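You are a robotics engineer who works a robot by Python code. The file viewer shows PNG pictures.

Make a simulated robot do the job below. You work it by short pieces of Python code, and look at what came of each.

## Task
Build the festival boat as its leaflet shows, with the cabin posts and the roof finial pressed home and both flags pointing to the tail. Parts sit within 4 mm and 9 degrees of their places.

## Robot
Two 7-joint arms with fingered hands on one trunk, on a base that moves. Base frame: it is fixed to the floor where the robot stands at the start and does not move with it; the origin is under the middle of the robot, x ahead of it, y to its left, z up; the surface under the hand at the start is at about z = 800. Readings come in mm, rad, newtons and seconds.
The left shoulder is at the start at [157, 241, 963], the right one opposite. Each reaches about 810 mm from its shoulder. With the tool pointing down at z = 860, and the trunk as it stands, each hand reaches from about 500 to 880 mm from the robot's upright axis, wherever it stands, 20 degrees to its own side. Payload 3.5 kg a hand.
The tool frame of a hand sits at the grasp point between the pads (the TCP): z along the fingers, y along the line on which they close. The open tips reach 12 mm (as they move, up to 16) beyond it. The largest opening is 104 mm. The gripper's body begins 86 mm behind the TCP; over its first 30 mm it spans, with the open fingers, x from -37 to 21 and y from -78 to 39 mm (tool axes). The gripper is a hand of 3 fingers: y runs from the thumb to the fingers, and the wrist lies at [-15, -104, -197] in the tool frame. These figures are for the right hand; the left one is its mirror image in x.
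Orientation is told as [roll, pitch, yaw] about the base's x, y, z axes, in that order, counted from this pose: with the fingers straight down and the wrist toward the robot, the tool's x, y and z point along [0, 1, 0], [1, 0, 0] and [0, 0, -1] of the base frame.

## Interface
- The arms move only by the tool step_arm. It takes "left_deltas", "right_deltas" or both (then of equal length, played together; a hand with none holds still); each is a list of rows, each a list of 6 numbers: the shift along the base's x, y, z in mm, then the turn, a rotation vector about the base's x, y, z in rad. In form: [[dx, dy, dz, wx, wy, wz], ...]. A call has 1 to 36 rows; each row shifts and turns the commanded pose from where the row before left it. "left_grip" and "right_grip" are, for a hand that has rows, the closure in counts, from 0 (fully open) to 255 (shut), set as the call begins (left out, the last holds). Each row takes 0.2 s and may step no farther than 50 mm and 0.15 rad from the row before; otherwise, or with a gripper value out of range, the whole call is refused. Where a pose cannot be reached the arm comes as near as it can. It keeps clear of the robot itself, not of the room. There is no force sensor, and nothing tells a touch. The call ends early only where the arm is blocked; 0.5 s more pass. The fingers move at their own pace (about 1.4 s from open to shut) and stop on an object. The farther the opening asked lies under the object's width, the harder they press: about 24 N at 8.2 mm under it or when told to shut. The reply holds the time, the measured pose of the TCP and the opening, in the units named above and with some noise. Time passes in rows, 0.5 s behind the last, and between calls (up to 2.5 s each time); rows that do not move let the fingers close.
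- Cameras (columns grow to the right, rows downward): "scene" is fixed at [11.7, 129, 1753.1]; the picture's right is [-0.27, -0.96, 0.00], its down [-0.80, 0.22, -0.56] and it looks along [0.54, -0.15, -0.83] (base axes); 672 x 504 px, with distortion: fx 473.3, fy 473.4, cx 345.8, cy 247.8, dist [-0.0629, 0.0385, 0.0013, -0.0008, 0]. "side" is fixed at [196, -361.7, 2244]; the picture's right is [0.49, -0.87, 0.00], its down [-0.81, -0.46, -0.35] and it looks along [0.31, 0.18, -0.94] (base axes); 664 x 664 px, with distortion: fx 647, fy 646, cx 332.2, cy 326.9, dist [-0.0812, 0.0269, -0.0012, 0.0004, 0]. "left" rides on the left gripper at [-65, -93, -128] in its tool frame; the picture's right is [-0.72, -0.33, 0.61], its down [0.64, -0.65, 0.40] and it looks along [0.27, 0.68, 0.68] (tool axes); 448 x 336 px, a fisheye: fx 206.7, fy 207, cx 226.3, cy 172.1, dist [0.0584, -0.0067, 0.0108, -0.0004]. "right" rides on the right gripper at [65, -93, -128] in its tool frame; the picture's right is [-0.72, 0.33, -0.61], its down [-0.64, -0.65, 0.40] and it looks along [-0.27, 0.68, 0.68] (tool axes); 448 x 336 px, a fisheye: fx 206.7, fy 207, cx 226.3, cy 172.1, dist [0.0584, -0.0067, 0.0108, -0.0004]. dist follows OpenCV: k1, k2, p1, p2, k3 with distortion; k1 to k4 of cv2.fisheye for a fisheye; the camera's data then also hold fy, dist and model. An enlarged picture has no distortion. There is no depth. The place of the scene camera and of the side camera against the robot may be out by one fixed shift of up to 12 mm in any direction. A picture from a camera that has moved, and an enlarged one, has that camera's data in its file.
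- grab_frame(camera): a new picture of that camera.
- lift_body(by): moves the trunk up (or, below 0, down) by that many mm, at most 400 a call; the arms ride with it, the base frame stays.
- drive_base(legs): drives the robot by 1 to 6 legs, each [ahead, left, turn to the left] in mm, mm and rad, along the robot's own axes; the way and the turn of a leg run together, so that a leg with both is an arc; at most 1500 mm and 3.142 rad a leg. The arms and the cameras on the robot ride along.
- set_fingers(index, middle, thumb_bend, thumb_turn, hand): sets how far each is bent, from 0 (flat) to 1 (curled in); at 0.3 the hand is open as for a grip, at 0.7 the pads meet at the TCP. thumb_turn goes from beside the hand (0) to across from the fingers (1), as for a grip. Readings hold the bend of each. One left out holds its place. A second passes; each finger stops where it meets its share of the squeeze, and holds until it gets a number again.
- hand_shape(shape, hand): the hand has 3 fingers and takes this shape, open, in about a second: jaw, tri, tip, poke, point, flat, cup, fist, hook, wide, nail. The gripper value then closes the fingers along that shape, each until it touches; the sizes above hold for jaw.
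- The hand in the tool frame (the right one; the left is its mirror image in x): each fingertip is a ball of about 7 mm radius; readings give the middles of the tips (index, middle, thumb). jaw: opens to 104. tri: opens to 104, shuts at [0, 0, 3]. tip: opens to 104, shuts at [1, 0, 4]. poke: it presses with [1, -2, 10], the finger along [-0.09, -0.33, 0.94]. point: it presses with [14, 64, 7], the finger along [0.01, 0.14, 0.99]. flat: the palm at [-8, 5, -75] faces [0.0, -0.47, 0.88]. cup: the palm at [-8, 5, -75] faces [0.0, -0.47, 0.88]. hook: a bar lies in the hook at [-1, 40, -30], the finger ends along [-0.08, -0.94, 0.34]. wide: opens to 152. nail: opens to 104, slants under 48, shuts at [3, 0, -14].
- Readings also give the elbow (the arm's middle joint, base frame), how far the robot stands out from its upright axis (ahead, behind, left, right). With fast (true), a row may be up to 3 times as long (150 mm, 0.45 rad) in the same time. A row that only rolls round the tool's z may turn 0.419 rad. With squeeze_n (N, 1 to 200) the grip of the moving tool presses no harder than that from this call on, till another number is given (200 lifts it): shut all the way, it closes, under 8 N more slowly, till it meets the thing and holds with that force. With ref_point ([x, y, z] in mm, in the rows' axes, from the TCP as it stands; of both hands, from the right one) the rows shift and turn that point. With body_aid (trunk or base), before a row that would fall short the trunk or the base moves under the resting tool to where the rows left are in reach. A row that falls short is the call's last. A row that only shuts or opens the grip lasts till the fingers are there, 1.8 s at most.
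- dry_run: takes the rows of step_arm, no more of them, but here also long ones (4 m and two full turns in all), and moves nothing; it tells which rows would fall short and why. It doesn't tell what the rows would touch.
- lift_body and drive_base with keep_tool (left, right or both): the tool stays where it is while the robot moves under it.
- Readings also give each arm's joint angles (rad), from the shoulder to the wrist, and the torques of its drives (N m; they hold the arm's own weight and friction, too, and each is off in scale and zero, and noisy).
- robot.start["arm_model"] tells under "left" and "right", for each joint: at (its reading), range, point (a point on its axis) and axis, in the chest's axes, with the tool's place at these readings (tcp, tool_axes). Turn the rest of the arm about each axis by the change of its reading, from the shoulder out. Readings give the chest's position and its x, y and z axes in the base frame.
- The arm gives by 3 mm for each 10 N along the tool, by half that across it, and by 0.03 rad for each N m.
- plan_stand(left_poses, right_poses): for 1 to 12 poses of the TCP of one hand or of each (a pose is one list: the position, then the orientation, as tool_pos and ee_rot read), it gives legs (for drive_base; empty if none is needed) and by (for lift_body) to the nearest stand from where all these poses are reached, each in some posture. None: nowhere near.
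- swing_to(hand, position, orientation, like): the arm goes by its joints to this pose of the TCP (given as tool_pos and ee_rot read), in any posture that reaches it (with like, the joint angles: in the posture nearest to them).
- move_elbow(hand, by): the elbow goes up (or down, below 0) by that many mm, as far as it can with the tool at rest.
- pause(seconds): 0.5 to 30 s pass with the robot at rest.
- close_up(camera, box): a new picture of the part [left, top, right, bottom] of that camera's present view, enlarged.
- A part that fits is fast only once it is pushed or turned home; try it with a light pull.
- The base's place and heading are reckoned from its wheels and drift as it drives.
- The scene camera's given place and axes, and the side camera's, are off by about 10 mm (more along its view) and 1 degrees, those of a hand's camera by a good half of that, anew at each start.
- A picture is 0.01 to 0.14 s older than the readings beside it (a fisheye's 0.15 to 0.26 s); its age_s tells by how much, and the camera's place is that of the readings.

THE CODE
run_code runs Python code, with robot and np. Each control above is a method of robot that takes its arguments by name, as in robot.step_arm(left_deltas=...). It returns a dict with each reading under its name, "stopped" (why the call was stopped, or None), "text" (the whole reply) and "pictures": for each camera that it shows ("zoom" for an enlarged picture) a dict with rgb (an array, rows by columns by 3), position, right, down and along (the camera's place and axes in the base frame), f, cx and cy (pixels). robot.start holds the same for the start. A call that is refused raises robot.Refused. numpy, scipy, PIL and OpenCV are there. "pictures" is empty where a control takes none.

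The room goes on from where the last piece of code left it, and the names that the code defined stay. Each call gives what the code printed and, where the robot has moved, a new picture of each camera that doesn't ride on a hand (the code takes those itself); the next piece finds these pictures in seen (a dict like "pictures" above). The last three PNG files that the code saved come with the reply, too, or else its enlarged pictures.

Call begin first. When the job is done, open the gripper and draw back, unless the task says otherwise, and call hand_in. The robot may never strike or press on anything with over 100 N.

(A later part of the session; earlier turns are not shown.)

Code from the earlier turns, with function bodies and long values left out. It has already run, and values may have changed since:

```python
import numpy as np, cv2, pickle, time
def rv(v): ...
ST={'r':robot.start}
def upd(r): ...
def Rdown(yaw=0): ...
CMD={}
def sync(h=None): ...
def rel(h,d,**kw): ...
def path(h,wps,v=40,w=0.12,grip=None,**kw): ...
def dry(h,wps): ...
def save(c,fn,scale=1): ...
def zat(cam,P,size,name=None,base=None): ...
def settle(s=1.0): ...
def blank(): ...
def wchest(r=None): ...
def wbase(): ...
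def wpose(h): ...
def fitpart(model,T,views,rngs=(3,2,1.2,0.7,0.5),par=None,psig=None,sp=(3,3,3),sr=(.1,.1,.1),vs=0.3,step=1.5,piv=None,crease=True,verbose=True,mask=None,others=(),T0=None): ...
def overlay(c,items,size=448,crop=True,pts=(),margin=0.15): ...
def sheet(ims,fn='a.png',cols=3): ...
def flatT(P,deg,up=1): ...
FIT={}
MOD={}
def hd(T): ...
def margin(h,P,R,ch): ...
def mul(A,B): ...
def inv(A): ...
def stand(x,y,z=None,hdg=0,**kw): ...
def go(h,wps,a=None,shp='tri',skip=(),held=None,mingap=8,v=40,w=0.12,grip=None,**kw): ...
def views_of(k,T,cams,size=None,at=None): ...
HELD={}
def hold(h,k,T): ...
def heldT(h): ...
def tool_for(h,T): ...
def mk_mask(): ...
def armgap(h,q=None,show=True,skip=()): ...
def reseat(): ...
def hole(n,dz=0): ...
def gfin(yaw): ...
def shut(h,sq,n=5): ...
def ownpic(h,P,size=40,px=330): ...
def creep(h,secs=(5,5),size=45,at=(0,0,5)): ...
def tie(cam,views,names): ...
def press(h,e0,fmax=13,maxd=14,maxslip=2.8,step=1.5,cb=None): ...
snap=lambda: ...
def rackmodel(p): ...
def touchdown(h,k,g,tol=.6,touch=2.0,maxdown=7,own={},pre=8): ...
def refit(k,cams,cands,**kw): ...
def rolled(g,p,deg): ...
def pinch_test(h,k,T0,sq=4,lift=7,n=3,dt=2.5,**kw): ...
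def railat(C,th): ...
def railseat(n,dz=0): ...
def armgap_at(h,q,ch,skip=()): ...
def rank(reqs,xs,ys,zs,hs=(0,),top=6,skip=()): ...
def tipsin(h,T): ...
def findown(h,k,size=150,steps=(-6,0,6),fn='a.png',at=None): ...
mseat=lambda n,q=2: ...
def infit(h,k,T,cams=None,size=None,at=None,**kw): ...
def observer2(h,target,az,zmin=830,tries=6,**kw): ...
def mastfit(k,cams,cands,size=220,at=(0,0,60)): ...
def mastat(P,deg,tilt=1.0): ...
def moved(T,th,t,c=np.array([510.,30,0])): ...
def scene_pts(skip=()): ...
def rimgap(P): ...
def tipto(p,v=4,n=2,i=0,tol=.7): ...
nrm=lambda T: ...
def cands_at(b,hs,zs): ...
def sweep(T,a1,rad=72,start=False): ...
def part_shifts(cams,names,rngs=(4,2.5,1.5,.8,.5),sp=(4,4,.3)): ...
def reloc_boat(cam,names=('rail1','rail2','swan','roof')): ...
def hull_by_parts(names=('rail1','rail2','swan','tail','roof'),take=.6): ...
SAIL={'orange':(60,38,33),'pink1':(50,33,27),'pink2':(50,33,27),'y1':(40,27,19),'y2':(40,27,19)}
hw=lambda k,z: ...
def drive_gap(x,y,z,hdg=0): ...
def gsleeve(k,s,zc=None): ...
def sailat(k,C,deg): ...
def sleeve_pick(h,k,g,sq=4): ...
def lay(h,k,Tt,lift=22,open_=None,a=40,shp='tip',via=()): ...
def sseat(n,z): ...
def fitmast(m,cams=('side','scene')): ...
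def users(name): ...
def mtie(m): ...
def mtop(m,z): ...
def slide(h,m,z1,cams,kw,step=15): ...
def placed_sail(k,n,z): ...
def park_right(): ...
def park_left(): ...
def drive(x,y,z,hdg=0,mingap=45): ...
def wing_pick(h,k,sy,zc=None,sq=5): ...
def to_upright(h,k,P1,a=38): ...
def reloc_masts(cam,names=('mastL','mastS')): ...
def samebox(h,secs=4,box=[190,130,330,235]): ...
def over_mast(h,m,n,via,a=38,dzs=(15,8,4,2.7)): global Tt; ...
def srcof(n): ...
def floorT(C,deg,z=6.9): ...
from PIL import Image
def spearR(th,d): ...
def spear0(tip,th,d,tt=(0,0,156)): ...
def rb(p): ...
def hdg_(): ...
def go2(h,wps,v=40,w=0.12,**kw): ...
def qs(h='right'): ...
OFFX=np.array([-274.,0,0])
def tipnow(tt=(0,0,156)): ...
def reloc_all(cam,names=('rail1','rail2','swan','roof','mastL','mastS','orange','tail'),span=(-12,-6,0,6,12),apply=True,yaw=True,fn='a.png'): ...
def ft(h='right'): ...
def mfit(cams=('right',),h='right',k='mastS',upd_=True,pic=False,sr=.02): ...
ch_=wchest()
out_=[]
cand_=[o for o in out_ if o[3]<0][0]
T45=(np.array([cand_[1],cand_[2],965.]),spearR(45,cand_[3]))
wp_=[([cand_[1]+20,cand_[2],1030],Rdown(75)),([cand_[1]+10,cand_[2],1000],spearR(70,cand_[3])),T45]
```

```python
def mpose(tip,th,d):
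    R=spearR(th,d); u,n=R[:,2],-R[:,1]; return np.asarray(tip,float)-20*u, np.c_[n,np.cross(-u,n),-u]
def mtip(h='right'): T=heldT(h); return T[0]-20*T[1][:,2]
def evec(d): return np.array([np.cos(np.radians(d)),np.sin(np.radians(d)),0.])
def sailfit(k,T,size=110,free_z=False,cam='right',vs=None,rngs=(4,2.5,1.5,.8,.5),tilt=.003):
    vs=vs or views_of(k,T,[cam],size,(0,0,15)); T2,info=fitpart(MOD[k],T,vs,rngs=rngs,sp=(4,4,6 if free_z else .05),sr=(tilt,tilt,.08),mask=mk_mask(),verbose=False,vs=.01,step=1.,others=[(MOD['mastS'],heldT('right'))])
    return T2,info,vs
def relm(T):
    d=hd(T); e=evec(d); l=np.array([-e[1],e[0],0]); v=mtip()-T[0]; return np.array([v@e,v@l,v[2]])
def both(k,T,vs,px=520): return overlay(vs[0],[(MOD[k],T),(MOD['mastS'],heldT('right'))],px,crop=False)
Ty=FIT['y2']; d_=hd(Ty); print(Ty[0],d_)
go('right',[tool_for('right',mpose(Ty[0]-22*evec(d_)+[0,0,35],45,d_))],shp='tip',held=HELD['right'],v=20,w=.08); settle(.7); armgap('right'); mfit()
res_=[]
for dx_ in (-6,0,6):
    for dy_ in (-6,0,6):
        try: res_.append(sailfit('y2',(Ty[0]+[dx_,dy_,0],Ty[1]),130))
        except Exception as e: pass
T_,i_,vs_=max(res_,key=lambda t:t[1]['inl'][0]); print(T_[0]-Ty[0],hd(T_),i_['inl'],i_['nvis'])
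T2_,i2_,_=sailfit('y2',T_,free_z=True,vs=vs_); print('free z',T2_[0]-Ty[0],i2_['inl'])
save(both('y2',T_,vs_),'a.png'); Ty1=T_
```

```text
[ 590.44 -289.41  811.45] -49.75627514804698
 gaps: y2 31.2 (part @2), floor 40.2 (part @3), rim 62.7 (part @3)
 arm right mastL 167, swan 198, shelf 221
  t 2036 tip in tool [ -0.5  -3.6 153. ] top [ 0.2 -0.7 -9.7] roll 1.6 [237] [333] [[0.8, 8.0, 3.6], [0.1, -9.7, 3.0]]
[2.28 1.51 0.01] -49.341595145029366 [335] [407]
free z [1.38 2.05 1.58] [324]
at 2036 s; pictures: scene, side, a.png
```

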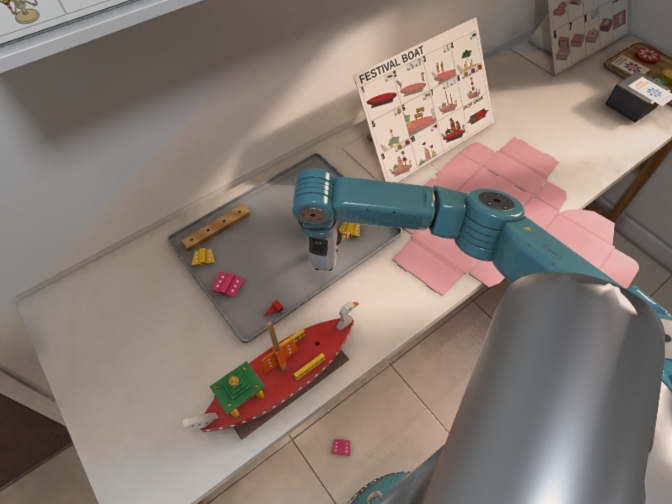

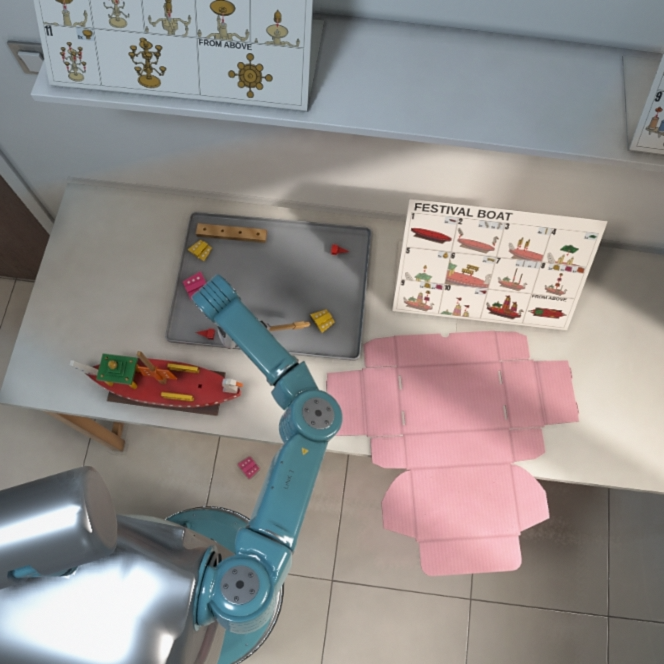

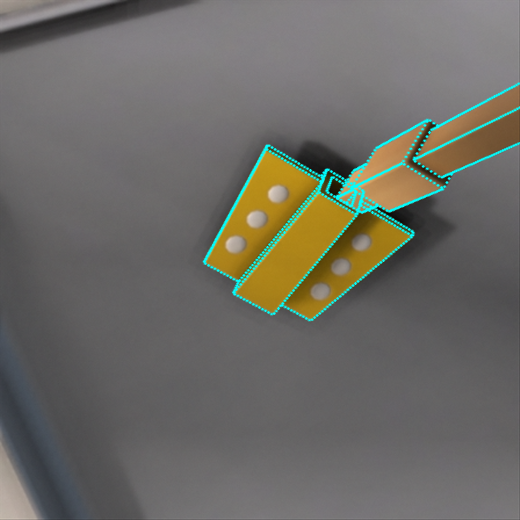

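```python
def pegfit(upd_=True):
    T=heldT('right'); vs=views_of('mastS',T,['right'],100,(0,0,12))
    T2,info=fitpart(MOD['mastS'],T,vs,rngs=(3,1.5,.8,.5),sp=(.05,.05,.05),sr=(.012,.012,.012),piv=(0,0,129.5),mask=mk_mask(),verbose=False,vs=.01,step=1.)
    if upd_: hold('right','mastS',T2)
    Tl=mul(inv(wpose('right')),T2); return Tl[0]-20*Tl[1][:,2],vs,info
def pegto(tip,th,d,v=4,n=2,tol=.5):
    for i in range(n):
        P,R=tool_for('right',mpose(tip,th,d)); Pm,Rm=wpose('right'); Pc,Rc=CMD['right']
        if i and np.linalg.norm(mtip()-tip)<tol: break
        if i==0: path('right',[(Pc+(P-Pm),R@Rm.T@Rc)],v=v,w=.03)
        else: rel('right',(np.asarray(tip)-mtip())*.8,v=v)
        settle(.6)
def floor_touch(z0,zmin,thr=.7):
    base=[]; log=[]
    while True:
        H0_=HELD['right']; p,vs,i=pegfit(False); z=mtip()[2]; log.append((round(z-z0,2),p.round(2).tolist(),i['inl'][0])); print('   ',log[-1])
        if len(base)<2: base.append(p[1])
        elif p[1]<np.mean(base)-thr: zt=z+(np.mean(base)-p[1])*.707; return zt,vs
        if z<zmin: return None,vs
        rel('right',[0,0,-1.],v=2); settle(.6)
d_=hd(Ty1); pegto(Ty1[0]*[1,1,0]-12*evec(d_)+[0,0,804.4+8],45,d_,v=8); pegfit()
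zt_,vs_=floor_touch(804.4,804.4-1.5); print('touch at tip z',zt_)
save(overlay(vs_[0],[(MOD['mastS'],heldT('right'))],520,crop=False),'a.png')
rel('right',[0,0,3.],v=2); settle(.6); print(pegfit()[0],mtip())
```

```text
(np.float64(6.5), [-0.04, -3.43, 152.97], 349)
    (np.float64(6.73), [-0.03, -3.43, 152.97], 350)
    (np.float64(5.29), [-0.64, -3.65, 152.97], 345)
    (np.float64(5.33), [-0.63, -3.65, 152.97], 354)
    (np.float64(4.21), [-0.65, -3.65, 152.97], 350)
    (np.float64(3.49), [-0.65, -3.63, 152.97], 347)
    (np.float64(3.42), [-0.64, -3.64, 152.97], 348)
    (np.float64(2.29), [-0.64, -3.63, 152.97], 346)
    (np.float64(1.14), [-0.67, -4.32, 152.95], 354)
touch at tip z 806.1761332297363
[ -0.64  -3.64 152.97] [ 584.97 -279.87  808.83]
at 2049 s; pictures: scene, side, a.png
```

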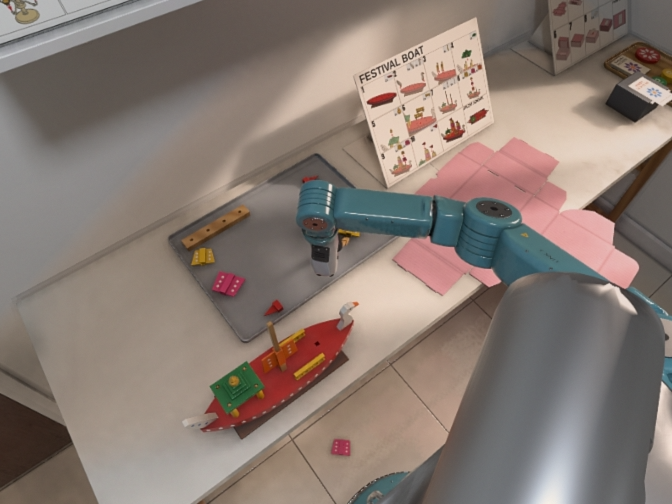

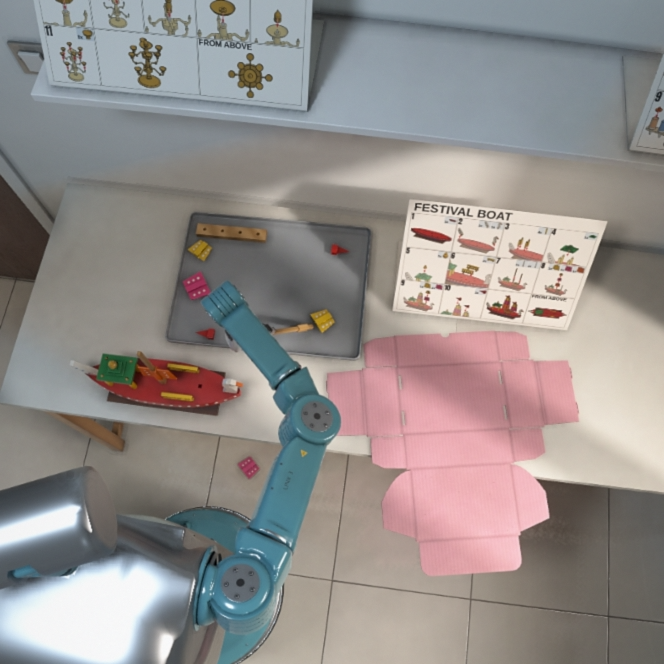

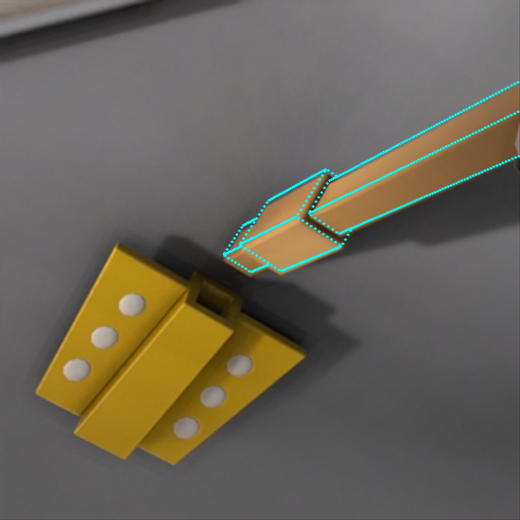

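```python
def srel(k,T,tilt=.003,free=False):
    pegfit(); vs=views_of(k,T,['right'],100,(0,0,15))
    T2,info=fitpart(MOD[k],T,vs,rngs=(4,2.5,1.5,.8,.5),sp=(4,4,4 if free else .05),sr=(tilt,tilt,.08),mask=mk_mask(),verbose=False,vs=.01,step=1.,others=[(MOD['mastS'],heldT('right'))])
    v=T2[1].T@(mtip()-T2[0]); print('  tip in sail (up,side,in)',v.round(2),'hd %.1f'%hd(T2),'incl %.1f'%np.degrees(np.arcsin(-T2[1][2,2])),'roll %.1f'%np.degrees(np.arcsin(T2[1][2,1])),T2[0].round(1),info['inl'],info['nvis'])
    return T2,vs
def enter(k,T,zt,th=45,push=1.5,dz=2.1):
    T=(np.r_[T[0][:2],zt-1.9+6.9],T[1]); ims=[]
    T,vs=srel(k,T); d=hd(T)
    pegto(np.r_[(T[0]-4.5*evec(d))[:2],zt+dz],th,d,v=3,n=4,tol=.35); T,vs=srel(k,T); ims.append(both(k,T,vs,420))
    v=T[1].T@(mtip()-T[0]); rel('right',evec(d)*(1.6+push-v[2])-T[1][:,1]*v[1],v=2); settle(.6)
    T2,vs=srel(k,T); print(' sail moved',T2[0]-T[0]); ims.append(Image.fromarray(vs[0]['rgb']).resize((420,420))); return T2,ims
def Kp(H,psi): p=np.radians(psi); return np.array([-H*np.cos(p)+11.4*np.sin(p),H*np.sin(p)+11.4*np.cos(p)])
def arc(k,T,p0,p1,extra=0.,n=None):
    "raise the mouth from p0 to p1 deg; returns the expected pose of the sail"
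    H=SAIL[k][0]; d=hd(T); e=evec(d); n=n or max(2,int(abs(p1-p0)/3)); P,R=CMD['right']; wp=[]
    for i in range(1,n+1):
        D=Kp(H,p0+(p1-p0)*i/n)-Kp(H,p0); wp.append((P+e*(D[0]+extra*i/n)+[0,0,D[1]],R))
    path('right',wp,v=10); settle(.6)
    F=T[0]+T[1]@np.array([-6.9,0,H]); Rr=rv(np.cross([0,0,1],e)*np.radians(p1-p0)); return F+Rr@(T[0]-F)+e*extra,Rr@T[1]
Ty2,ims_=enter('y2',Ty1,zt_)
Te=arc('y2',Ty2,0,15,extra=2); Ty3,vs_=srel('y2',Te,tilt=.1,free=True); ims_.append(both('y2',Ty3,vs_,420)); sheet(ims_)
```

```text
tip in sail (up,side,in) [ -2.31   0.87 -11.47] hd -49.4 incl -0.1 roll -0.1 [ 593.1 -288.   811.2] [379] [455]
  tip in sail (up,side,in) [-2.67  0.55 -5.04] hd -49.3 incl -0.1 roll -0.2 [ 593.3 -288.5  811.2] [368] [447]
  tip in sail (up,side,in) [-1.62 -0.17  0.22] hd -49.4 incl -0.1 roll -0.2 [ 595.5 -289.   811.2] [343] [422]
 sail moved [ 2.2  -0.57  0.  ]
  tip in sail (up,side,in) [ 5.05 -0.48 -0.51] hd -47.0 incl 0.7 roll -0.2 [ 600.6 -295.9  813.1] [316] [344]
at 2057 s; pictures: scene, side, a.png
```

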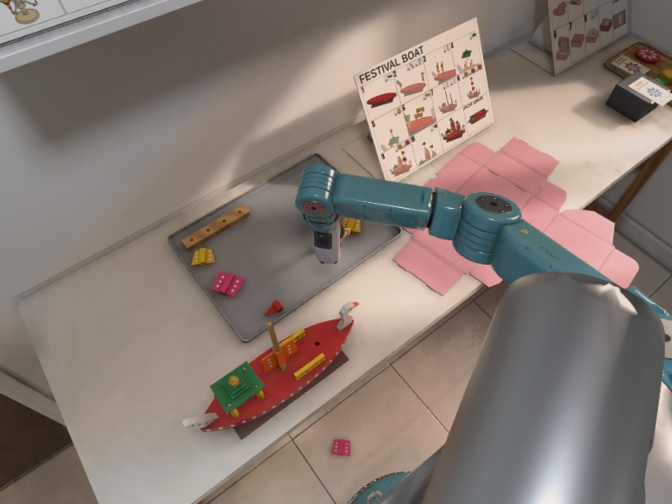

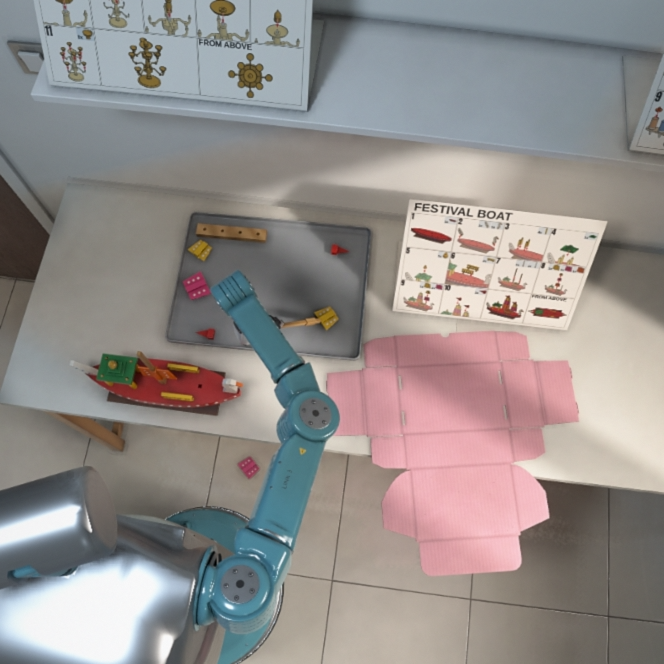

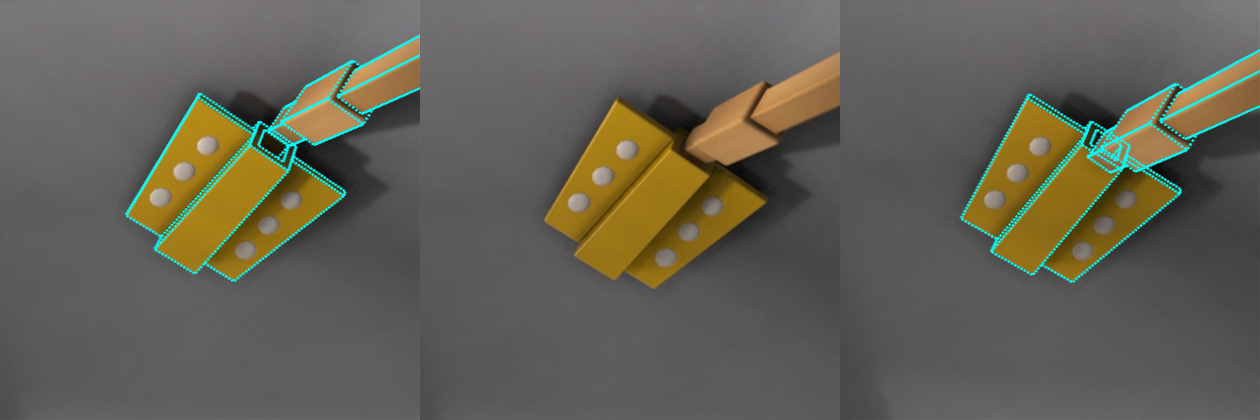

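```python
def srel(k,T,tilt=.003,show=True):
    pegfit(); vs=views_of(k,T,['right'],100,(0,0,15)); H=SAIL[k][0]
    T2,info=fitpart(MOD[k],T,vs,rngs=(4,2.5,1.5,.8,.5),sp=(4,4,.05),sr=(tilt,tilt,.08),piv=(-6.9,0,H),mask=mk_mask(),verbose=False,vs=.01,step=1.,others=[(MOD['mastS'],heldT('right'))])
    v=T2[1].T@(mtip()-T2[0]); print('  tip in sail (up,side,in)',v.round(2),'hd %.1f'%hd(T2),'incl %.1f'%np.degrees(np.arcsin(-T2[1][2,2])),'roll %.1f'%np.degrees(np.arcsin(T2[1][2,1])),T2[0].round(1),'tipz %.1f'%mtip()[2],info['inl'],info['nvis'])
    return T2,vs
def flatten(T,zf): return flatT([T[0][0],T[0][1],zf+6.9],hd(T))
rel('right',-evec(-47)*10,v=4); settle(.6)
Ty4,vs_=srel('y2',flatten(Ty3,zt_-1.9)); d_=hd(Ty4)
pegto(np.r_[(Ty4[0]-5*evec(d_))[:2],zt_+1.8],42,d_,v=3,n=4,tol=.35); Ty4,vs_=srel('y2',Ty4)
for i_ in range(4):
    v_=Ty4[1].T@(mtip()-Ty4[0]); rel('right',evec(d_)*(4.5 if i_==0 else 2)-Ty4[1][:,1]*v_[1]*.7+[0,0,(-3.0-v_[0])*.7],v=2); settle(.6); Ty4,vs_=srel('y2',Ty4)
ims_=[Image.fromarray(zat('right',mtip(),40)['rgb']).resize((400,400))]
for i_ in range(4):
    rel('right',evec(d_)*2.5+[0,0,1.3],v=1.5); settle(.6); Ty4,vs_=srel('y2',Ty4,tilt=.05)
    if i_ in(1,3): ims_.append(Image.fromarray(zat('right',mtip(),40)['rgb']).resize((400,400)))
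sheet(ims_)
```

```text
tip in sail (up,side,in) [  7.54   0.76 -10.81] hd -47.0 incl -0.0 roll -0.1 [ 600.7 -297.   811.2] tipz 818.7 [379] [404]
  tip in sail (up,side,in) [-2.21  1.09 -4.25] hd -47.0 incl -0.1 roll -0.2 [ 601.5 -296.3  811.1] tipz 808.9 [360] [396]
  tip in sail (up,side,in) [-4.68 -0.06 -1.18] hd -46.8 incl -0.1 roll -0.2 [ 601.3 -296.7  811.2] tipz 806.5 [356] [390]
  tip in sail (up,side,in) [-2.15 -0.15 -0.21] hd -46.9 incl -0.1 roll -0.2 [ 602.5 -298.3  811.2] tipz 809.0 [353] [382]
  tip in sail (up,side,in) [-3.43 -0.43  1.12] hd -46.9 incl 0.0 roll -0.2 [ 602.8 -298.4  811.2] tipz 807.8 [339] [381]
  tip in sail (up,side,in) [-2.6  -0.19  0.41] hd -46.8 incl -0.0 roll -0.2 [ 604.7 -300.4  811.2] tipz 808.6 [356] [382]
  tip in sail (up,side,in) [-2.75 -0.42  0.98] hd -47.0 incl 0.1 roll -0.3 [ 606.1 -301.4  811.3] tipz 808.5 [349] [380]
  tip in sail (up,side,in) [-1.59 -0.42  0.14] hd -45.7 incl -0.1 roll -0.3 [ 608.1 -304.   811.2] tipz 809.6 [352] [379]
  tip in sail (up,side,in) [-0.65 -0.2  -0.73] hd -44.6 incl -0.2 roll -0.3 [ 610.3 -306.6  811.1] tipz 810.4 [343] [379]
  tip in sail (up,side,in) [ 2.3  -0.32 -2.37] hd -44.6 incl -0.2 roll -0.3 [ 613.9 -310.   811.1] tipz 813.4 [341] [370]
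at 2075 s; pictures: scene, side, a.png
```

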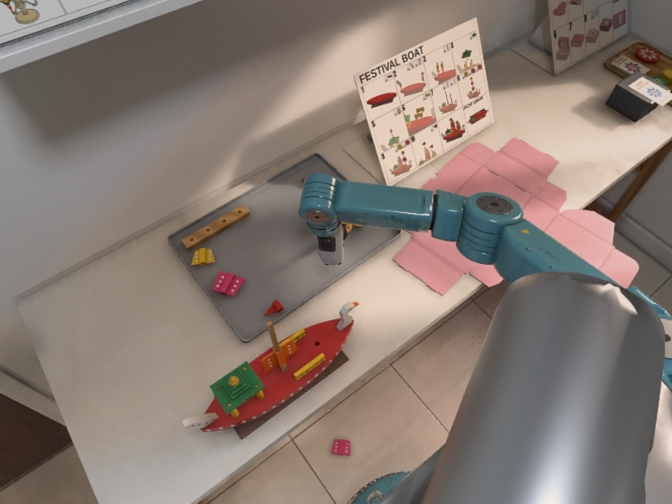

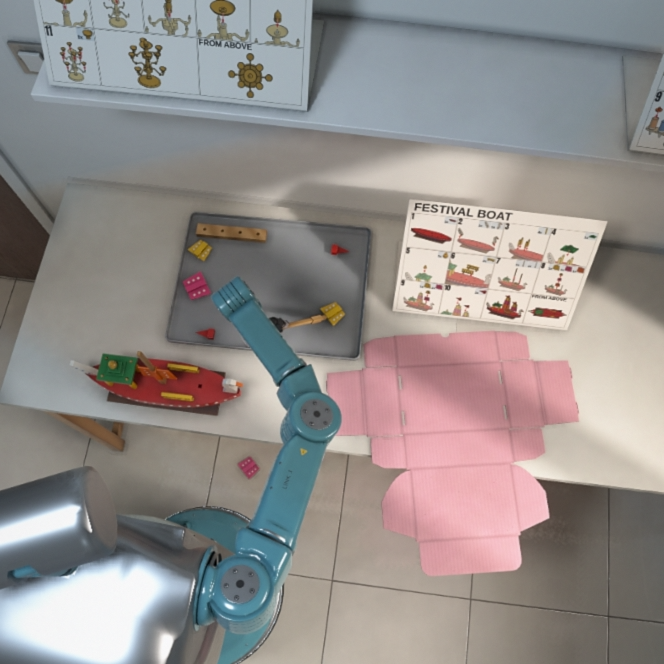

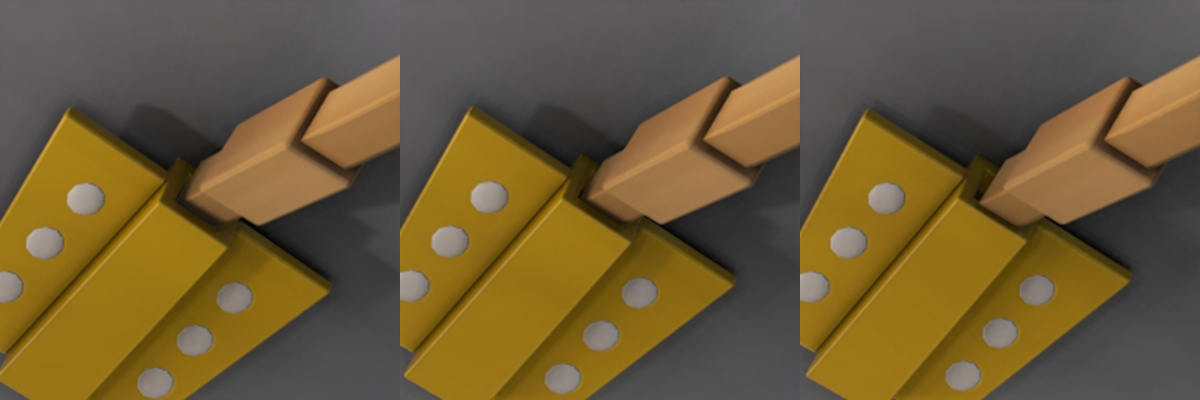

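```python
FIT['y2']=flatT([Ty4[0][0]-2.3,Ty4[0][1]-1.5,811.45],hd(Ty4))
rel('right',-evec(d_)*8+[0,0,3],v=4); rel('right',[0,0,50],v=15)
P_,R_=CMD['right']
go('right',[([540,-240,1030],spearR(70,-60)),([540,-300,1080],Rdown(75)),([500,-380,1120],Rdown(20))],shp='tip',held=HELD['right'],v=25,w=.1); settle(.5); mfit()
drive(-450,-57,1225)
go2('right',[(rb([560,-330,1080]),Rdown(20))]); go2('left',[(rb([560,300,1100]),Rdown(-20))])
stand(-450,-57,None,60)
go2('right',[(rb([540,-300,900]),Rdown(hdg_()+25))]); go2('left',[(rb([560,300,1000]),Rdown(hdg_()-20))])
upd(robot.lift_body(by=-330)); sync(); qs(); settle(.5); mfit(pic=True)
```

```text
gaps: y2 46.8 (part @0), floor 58.8 (part @0), rim 86.7 (part @4)
  t 2083 tip in tool [ -0.5  -6.2 152.9] top [ 0.4 -0.3 -9.7] roll -1.7 [188] [336] [[0.8, 8.0, 3.6], [-0.8, -8.5, 3.3]]
 drive gaps [(176, 'shelf'), (153, 'rim')]
 base [-458.67  -54.2     0.01] chest z 1223.0
 base [-451.92  -62.13    1.07] chest z 1224.0
 q [ 0.6   1.27 -0.41  2.22  0.93 -0.92  0.38] elb [ 121. -114.  801.] tcp [ 69.9 268.  582.9] chest [-371.   89.  908.] [0.0, 754.0] [607.0, 240.0, 580.0, 599.0]
  t 2101 tip in tool [ -1.   -7.2 152.8] top [ 0.2 -0.3 -9.7] roll -1.6 [259] [336] [[0.8, 8.0, 3.6], [-0.8, -8.5, 3.3]]
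at 2101 s; pictures: scene, side, a.png
```

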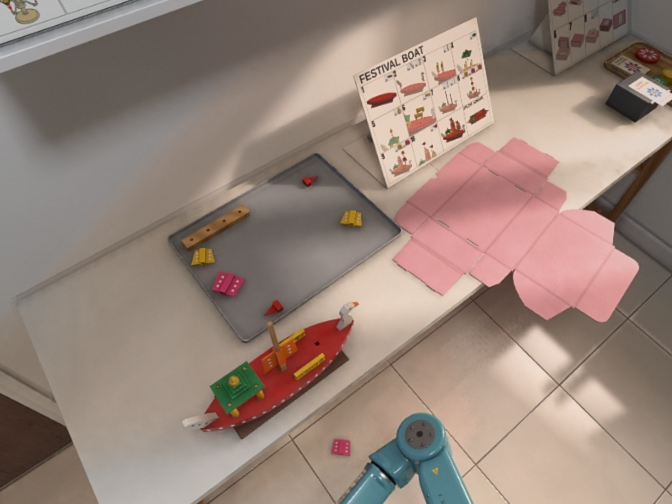

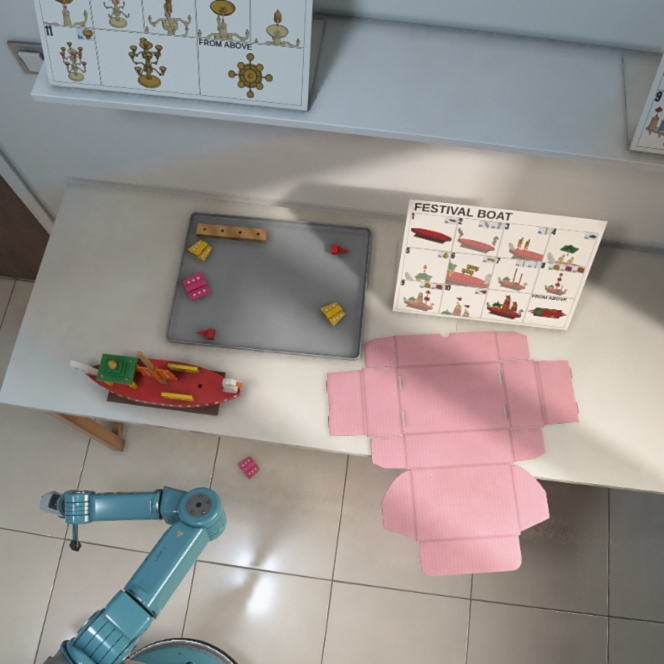

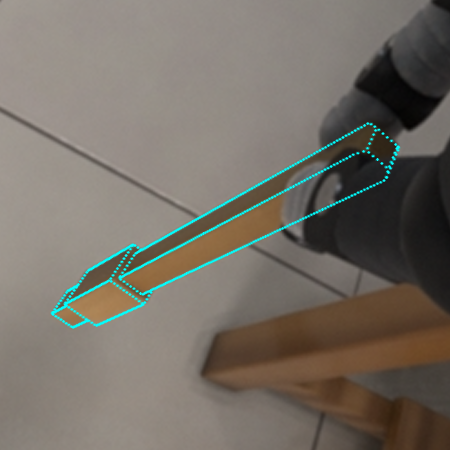

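```python
go2('right',[(rb([480,-300,420]),Rdown(hdg_()+60))],v=30,w=.1)
go2('right',[tool_for('right',mpose(np.array([296,-51,70.])+OFFX,46,-41.3))],v=30,w=.1); qs()
b_=wbase(); stand(b_[0]+274,b_[1],None,hdg_()); qs(); settle(.7); mfit()
def findsail(T,span=(-16,-8,0,8,16),size=170):
    vs=views_of('pink2',T,['right'],size,(0,0,25)); res=[]
    for dx in span:
        for dy in span:
            try: res.append(sailfit('pink2',(T[0]+[dx,dy,0],T[1]),vs=vs,rngs=(5,3,1.5,.7)))
            except Exception: pass
    T2,i,_=max(res,key=lambda t:t[1]['inl'][0]); print(' sail',T2[0],hd(T2),i['inl'],i['nvis']); return T2,vs
Tp,vs_=findsail(FIT['pink2']); T2_,i2_,_=sailfit('pink2',Tp,free_z=True,vs=vs_); print('free z',T2_[0],i2_['inl'])
save(both('pink2',Tp,vs_),'a.png')
```

```text
q [ 0.4   0.53 -1.01  1.18  0.27 -0.78 -0.48] elb [-35. -79. 626.] tcp [-58.5  18.6 178.6] chest [-370.   89.  908.] [0.0, 754.0] [607.0, 240.0, 580.0, 447.0]
 base [-172.76  -65.76    1.07] chest z 908.0
 q [ 0.4   0.53 -1.01  1.18  0.27 -0.78 -0.49] elb [241. -80. 626.] tcp [216.1  17.7 179.3] chest [-96.  86. 908.] [-3.0, 751.0] [607.0, 240.0, 580.0, 448.0]
  t 2108 tip in tool [ -0.9  -6.7 152.8] top [ 0.  -0.4 -9.8] roll -0.4 [186] [333] [[0.8, 8.0, 3.6], [-0.8, -8.5, 3.3]]
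 sail [319.06 -52.27   6.9 ] -39.62540118290226 [101] [210]
free z [318.49 -52.     8.29] [105]
at 2108 s; pictures: scene, side, a.png
```

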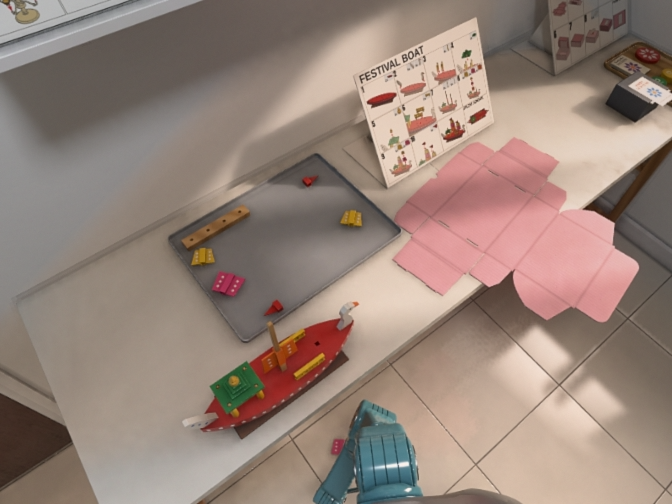

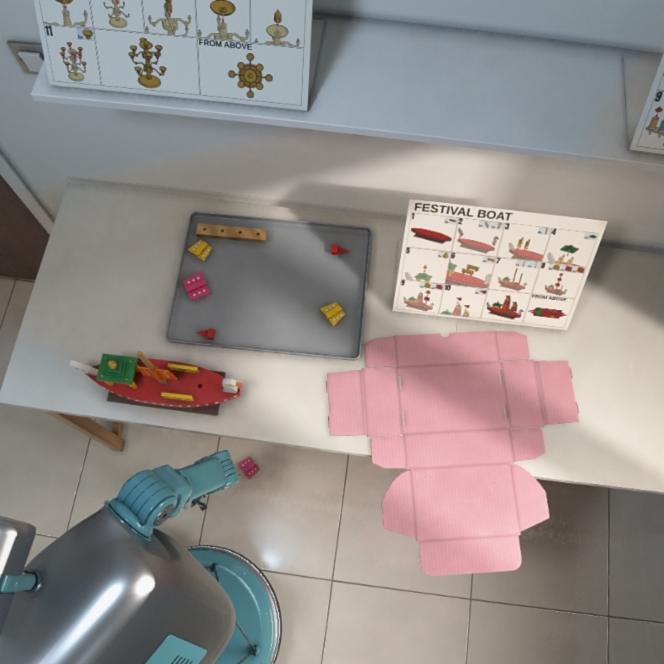

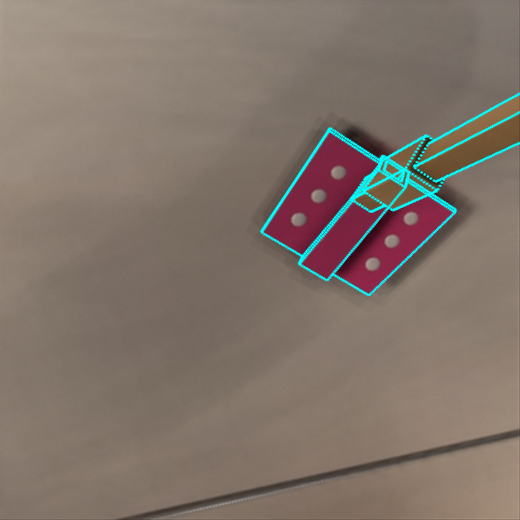

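```python
b_=wbase(); stand(b_[0]+22,b_[1]+62,None,hdg_()); settle(.7); qs(); mfit()
d_=hd(Tp); go2('right',[tool_for('right',mpose(Tp[0]*[1,1,0]-25*evec(d_)+[0,0,30],44,d_))],v=15,w=.05); settle(.7); qs(); pegfit()
Tp,vs_=findsail(Tp,span=(-8,0,8),size=130); T2_,i2_,_=sailfit('pink2',Tp,free_z=True,vs=vs_); print('free z',T2_[0],i2_['inl'])
ims_=[both('pink2',Tp,vs_)]
d_=hd(Tp); print(dry('right',[tool_for('right',mpose(Tp[0]*[1,1,0]-12*evec(d_)+[0,0,-2],44,d_))])[:200])
pegto(Tp[0]*[1,1,0]-12*evec(d_)+[0,0,10],44,d_,v=8); pegfit(); qs()
zt_,vs_=floor_touch(0,-3); print('touch at tip z',zt_)
ims_.append(Image.fromarray(vs_[0]['rgb']).resize((520,520))); sheet(ims_)
rel('right',[0,0,3.],v=2); settle(.6); print(pegfit()[0],mtip())
```

```text
base [-152.28   -2.23    1.07] chest z 909.0
 q [ 0.4   0.53 -1.01  1.18  0.27 -0.78 -0.49] elb [259. -21. 624.] tcp [236.3  77.9 178.9] chest [-75. 147. 909.] [-3.0, 751.0] [607.0, 240.0, 580.0, 448.0]
  t 2110 tip in tool [ -1.4  -7.7 152.7] top [ 0.1 -0.2 -9.8] roll 0.9 [215] [332] [[0.9, 7.9, 5.0], [-0.8, -8.5, 3.3]]
 q [ 0.36  0.39 -1.    0.88  0.09 -0.59 -0.39] elb [221. -14. 610.] tcp [215.5  34.2 136.4] chest [-75. 147. 909.] [-3.0, 751.0] [607.0, 240.0, 580.0, 406.0]
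 sail [318.28 -51.28   6.91] -39.748260207310096 [206] [362]
free z [317.04 -50.62   9.23] [275]
every row is in reach
right fingertips at the last pose, as now bent (base frame): [[198.0, 116.0, 95.0], [168.0, 136.0, 148.0], [209.0, 113.0, 108.0]]
 q [ 0.42  0.3  -1.02  0.61  0.14 -0.42 -0.45] elb [207.  13. 603.] tcp [225.2  27.4 115.8] chest [-75. 147. 909.] [-3.0, 751.0] [607.0, 240.0, 580.0, 376.0]
    (np.float64(9.35), [1.33, -7.72, 152.73], 296)
    (np.float64(8.52), [2.33, -7.52, 152.73], 289)
    (np.float64(7.54), [2.35, -7.49, 152.73], 288)
    (np.float64(5.73), [2.29, -7.4, 152.73], 290)
    (np.float64(5.18), [2.34, -7.41, 152.73], 291)
    (np.float64(3.53), [2.86, -9.01, 152.64], 135)
touch at tip z 4.5107896999750725
[  3.77  -9.98 152.57] [308.34 -48.87   7.87]
at 2122 s; pictures: scene, side, a.png
```

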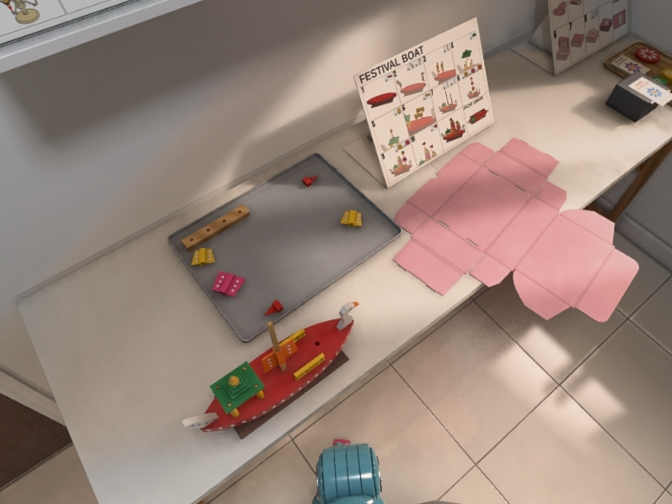

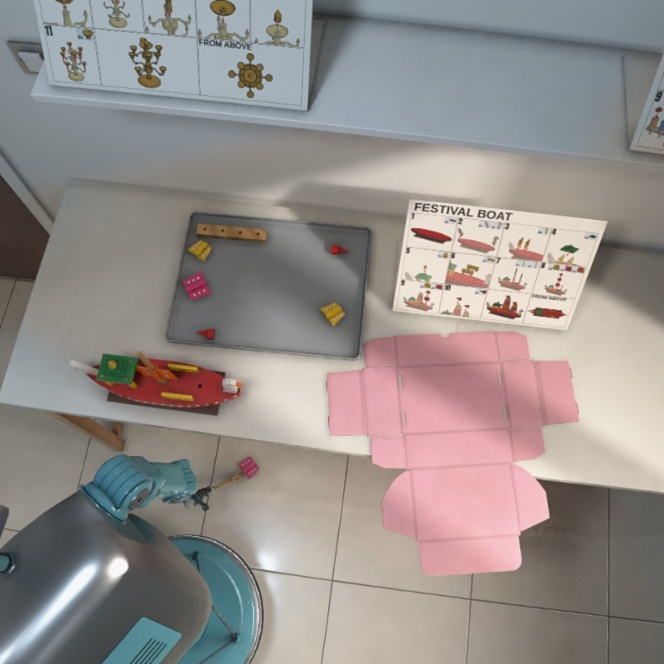

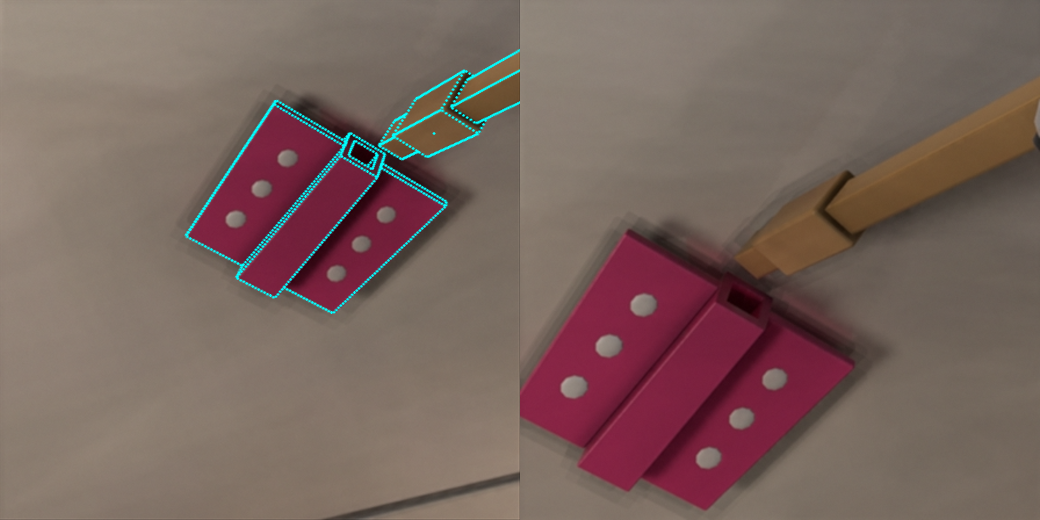

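```python
ims_=[]
for i_ in range(3):
    T_=mfit(sr=.05); print(ST['r']['right_bend'], pegfit()[0]); settle(1.5)
vs_=views_of('mastS',heldT('right'),['right'],200,(0,0,60))
ims_=[overlay(vs_[0],[(MOD['mastS'],heldT('right'))],520,crop=False), ownpic('right',wpose('right')[0],45,520)]
sheet(ims_); print(tipsin('right',heldT('right')))
```

```text
t 2122 tip in tool [  4.  -10.3 152.5] top [ 0.2  0.4 -9.8] roll 0.2 [169] [341] [[2.4, 8.3, 4.2], [1.9, -9.0, 3.4]]
[0.68, 1.0, 0.7, 1.0] [  3.52 -10.18 152.56]
  t 2124 tip in tool [  3.5 -10.2 152.5] top [ 0.5  0.5 -9.8] roll 0.3 [188] [342] [[2.4, 8.3, 4.2], [1.9, -9.0, 3.4]]
[0.68, 1.0, 0.7, 1.0] [  3.43 -10.21 152.54]
  t 2125 tip in tool [  3.4  -9.8 152.6] top [ 0.5  0.5 -9.8] roll 1.4 [185] [342] [[1.7, 7.5, 4.2], [0.8, -10.0, 4.4]]
[0.68, 1.0, 0.7, 1.0] [  3.25  -9.79 152.57]
[array([ -7.88,  -0.93, 129.17]), array([  6.69,   8.42, 190.65]), array([  9.58,  -0.13, 127.88])]
at 2127 s; pictures: scene, side, a.png
```

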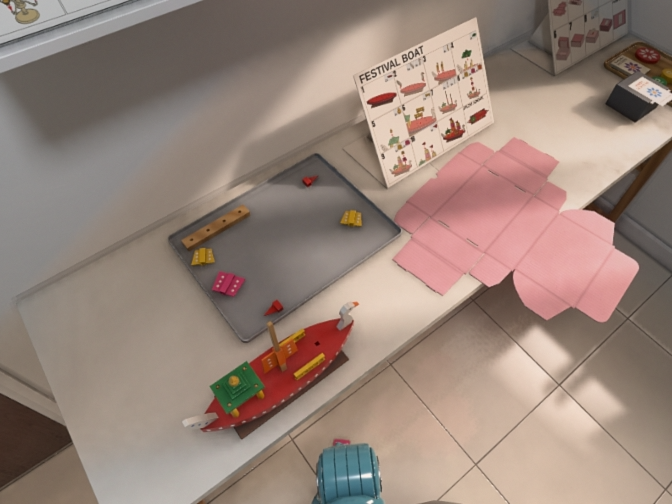

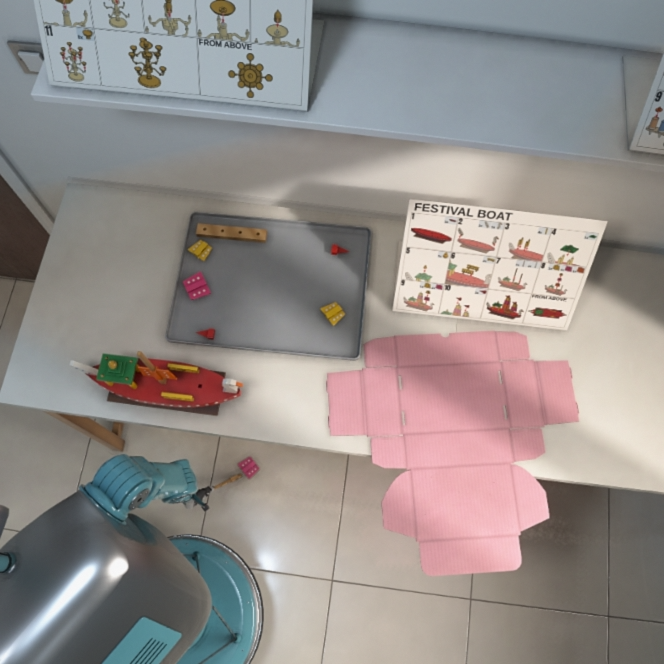

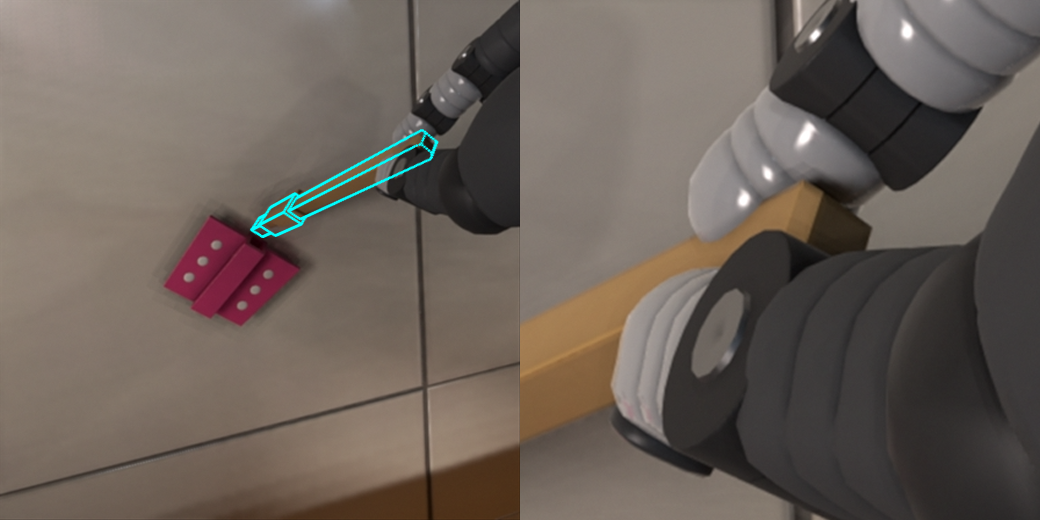

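```python
pegfit()
zt_,vs_=floor_touch(0,-2,thr=.5); print('touch at tip z',zt_)
rel('right',[0,0,3.],v=2); settle(.6); print(pegfit()[0],mtip())
Tp=flatten(Tp,zt_-1.9); Tp,vs_=srel('pink2',Tp)
T2_,i2_,_=sailfit('pink2',Tp,free_z=True,vs=vs_); print('free z',T2_[0],i2_['inl'])
Tm_=heldT('right'); print('theta',np.degrees(np.arcsin(Tm_[1][2,2])),'d',np.degrees(np.arctan2(-Tm_[1][1,2],-Tm_[1][0,2])),'roll',np.degrees(np.arcsin(Tm_[1][2,1])))
save(both('pink2',Tp,vs_),'a.png')
```

```text
(np.float64(6.45), [1.63, -3.78, 152.85], 280)
    (np.float64(5.45), [1.26, -4.56, 152.83], 287)
    (np.float64(4.88), [1.86, -6.04, 152.78], 336)
touch at tip z 6.200597394833567
[  2.34  -3.36 152.85] [304.25 -44.25   4.18]
  tip in sail (up,side,in) [ -7.08   2.8  -12.8 ] hd -39.3 incl -0.1 roll -0.0 [315.9 -50.1  11.2] tipz 4.1 [244] [384]
free z [317.37 -50.83   8.3 ] [283]
theta 45.86898027283629 d -41.563839348616725 roll -0.6140408432784993
at 2131 s; pictures: scene, side, a.png
```

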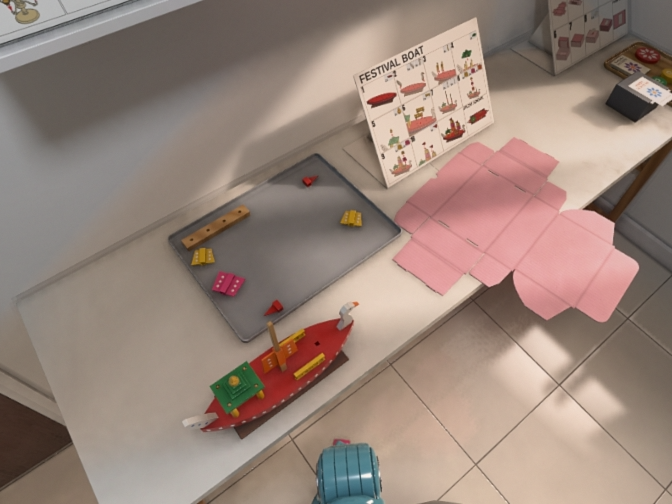

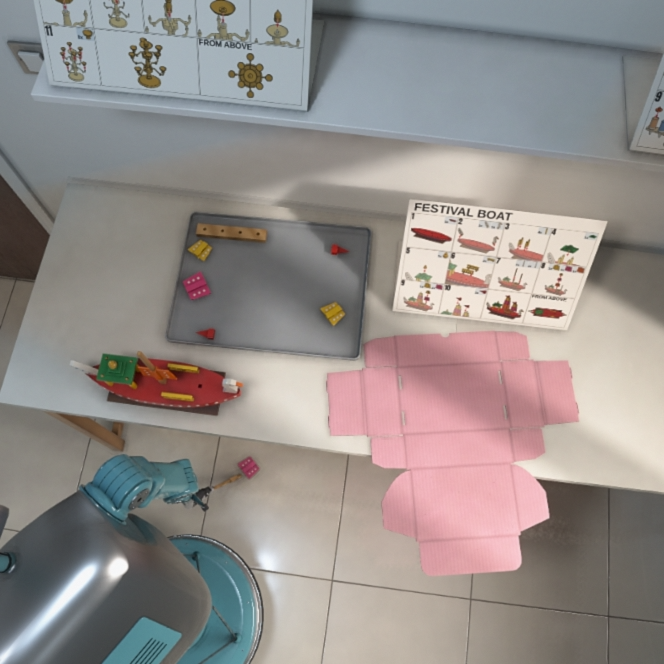

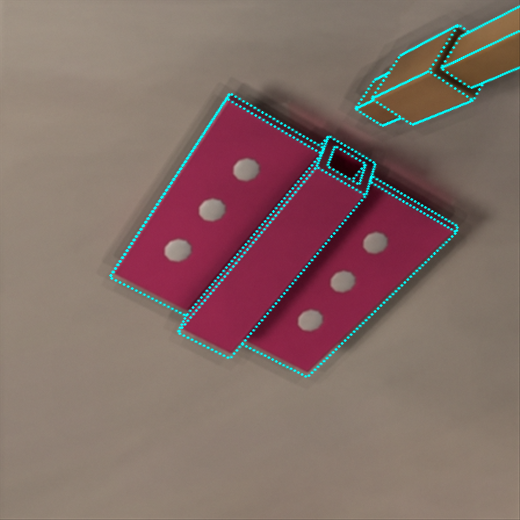

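```python
rel('right',[0,0,10.],v=4); settle(.6)
def peglog(n,dt):
    for i_ in range(n):
        p_,_,i2=pegfit(); print('  %.1f'%ST['r']['time_s'],p_.round(2),i2['inl'],ST['r']['right_bend'],ft()); settle(dt)
peglog(14,.5); blank()
```

```text
2132.6 [  2.36  -3.27 152.86] [264] [0.68, 1.0, 0.7, 1.0] ([[0.4, 6.7, 3.9], [-8.8, -3.1, -57.9], [1.1, -9.6, 3.8]], 0.2)
  2133.1 [  1.96  -0.35 152.89] [286] [0.68, 1.0, 0.7, 1.0] ([[0.4, 6.7, 3.9], [-8.8, -3.1, -57.9], [1.1, -9.6, 3.8]], 0.2)
  2133.6 [  2.    -0.42 152.89] [304] [0.68, 1.0, 0.7, 1.0] ([[0.4, 6.7, 3.9], [-8.8, -3.1, -57.9], [1.1, -9.6, 3.8]], 0.2)
  2134.1 [  1.28  -4.52 152.84] [321] [0.68, 1.0, 0.69, 1.0] ([[1.1, 7.7, 4.4], [-8.8, -3.1, -57.9], [2.4, -10.0, 3.6]], 1.0)
  2134.6 [  1.19  -5.57 152.81] [316] [0.68, 1.0, 0.69, 1.0] ([[1.1, 7.7, 4.4], [-8.8, -3.1, -57.9], [2.4, -10.0, 3.6]], 1.0)
  2135.1 [  1.03  -5.58 152.81] [319] [0.68, 1.0, 0.69, 1.0] ([[1.1, 7.7, 4.4], [-8.8, -3.1, -57.9], [2.4, -10.0, 3.6]], 1.0)
  2135.6 [  1.06  -5.58 152.81] [320] [0.68, 1.0, 0.69, 1.0] ([[1.1, 7.7, 4.4], [-8.8, -3.1, -57.9], [2.4, -10.0, 3.6]], 1.0)
  2136.1 [  1.06  -5.58 152.81] [326] [0.68, 1.0, 0.69, 1.0] ([[1.1, 7.7, 4.4], [-8.8, -3.1, -57.9], [0.7, -10.2, 2.9]], 0.9)
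  2136.6 [  0.11  -7.78 152.72] [250] [0.68, 1.0, 0.69, 1.0] ([[1.1, 7.7, 4.4], [-8.8, -3.1, -57.9], [0.7, -10.2, 2.9]], 0.9)
  2137.2 [  0.22  -7.79 152.72] [263] [0.68, 1.0, 0.69, 1.0] ([[1.1, 7.7, 4.4], [-8.8, -3.1, -57.9], [0.7, -10.2, 2.9]], 0.9)
  2137.7 [  0.19  -7.78 152.72] [288] [0.68, 1.0, 0.69, 1.0] ([[1.1, 7.7, 4.4], [-8.8, -3.1, -57.9], [0.7, -10.2, 2.9]], 0.9)
  2138.2 [  0.23  -7.79 152.72] [290] [0.68, 1.0, 0.69, 1.0] ([[1.1, 7.7, 4.4], [-8.8, -3.1, -57.9], [0.7, -10.2, 2.9]], 0.9)
  2138.7 [  0.66  -7.77 152.72] [209] [0.69, 1.0, 0.69, 1.0] ([[2.5, 7.5, 4.1], [-8.8, -3.1, -57.9], [-0.9, -8.8, 3.8]], 1.9)
  2139.2 [  1.26  -4.09 152.85] [197] [0.69, 1.0, 0.7, 1.0] ([[2.9, 6.9, 4.5], [-8.8, -3.1, -57.9], [-0.9, -8.8, 3.8]], 1.0)
at 2140 s; pictures: scene, side, z.png
```

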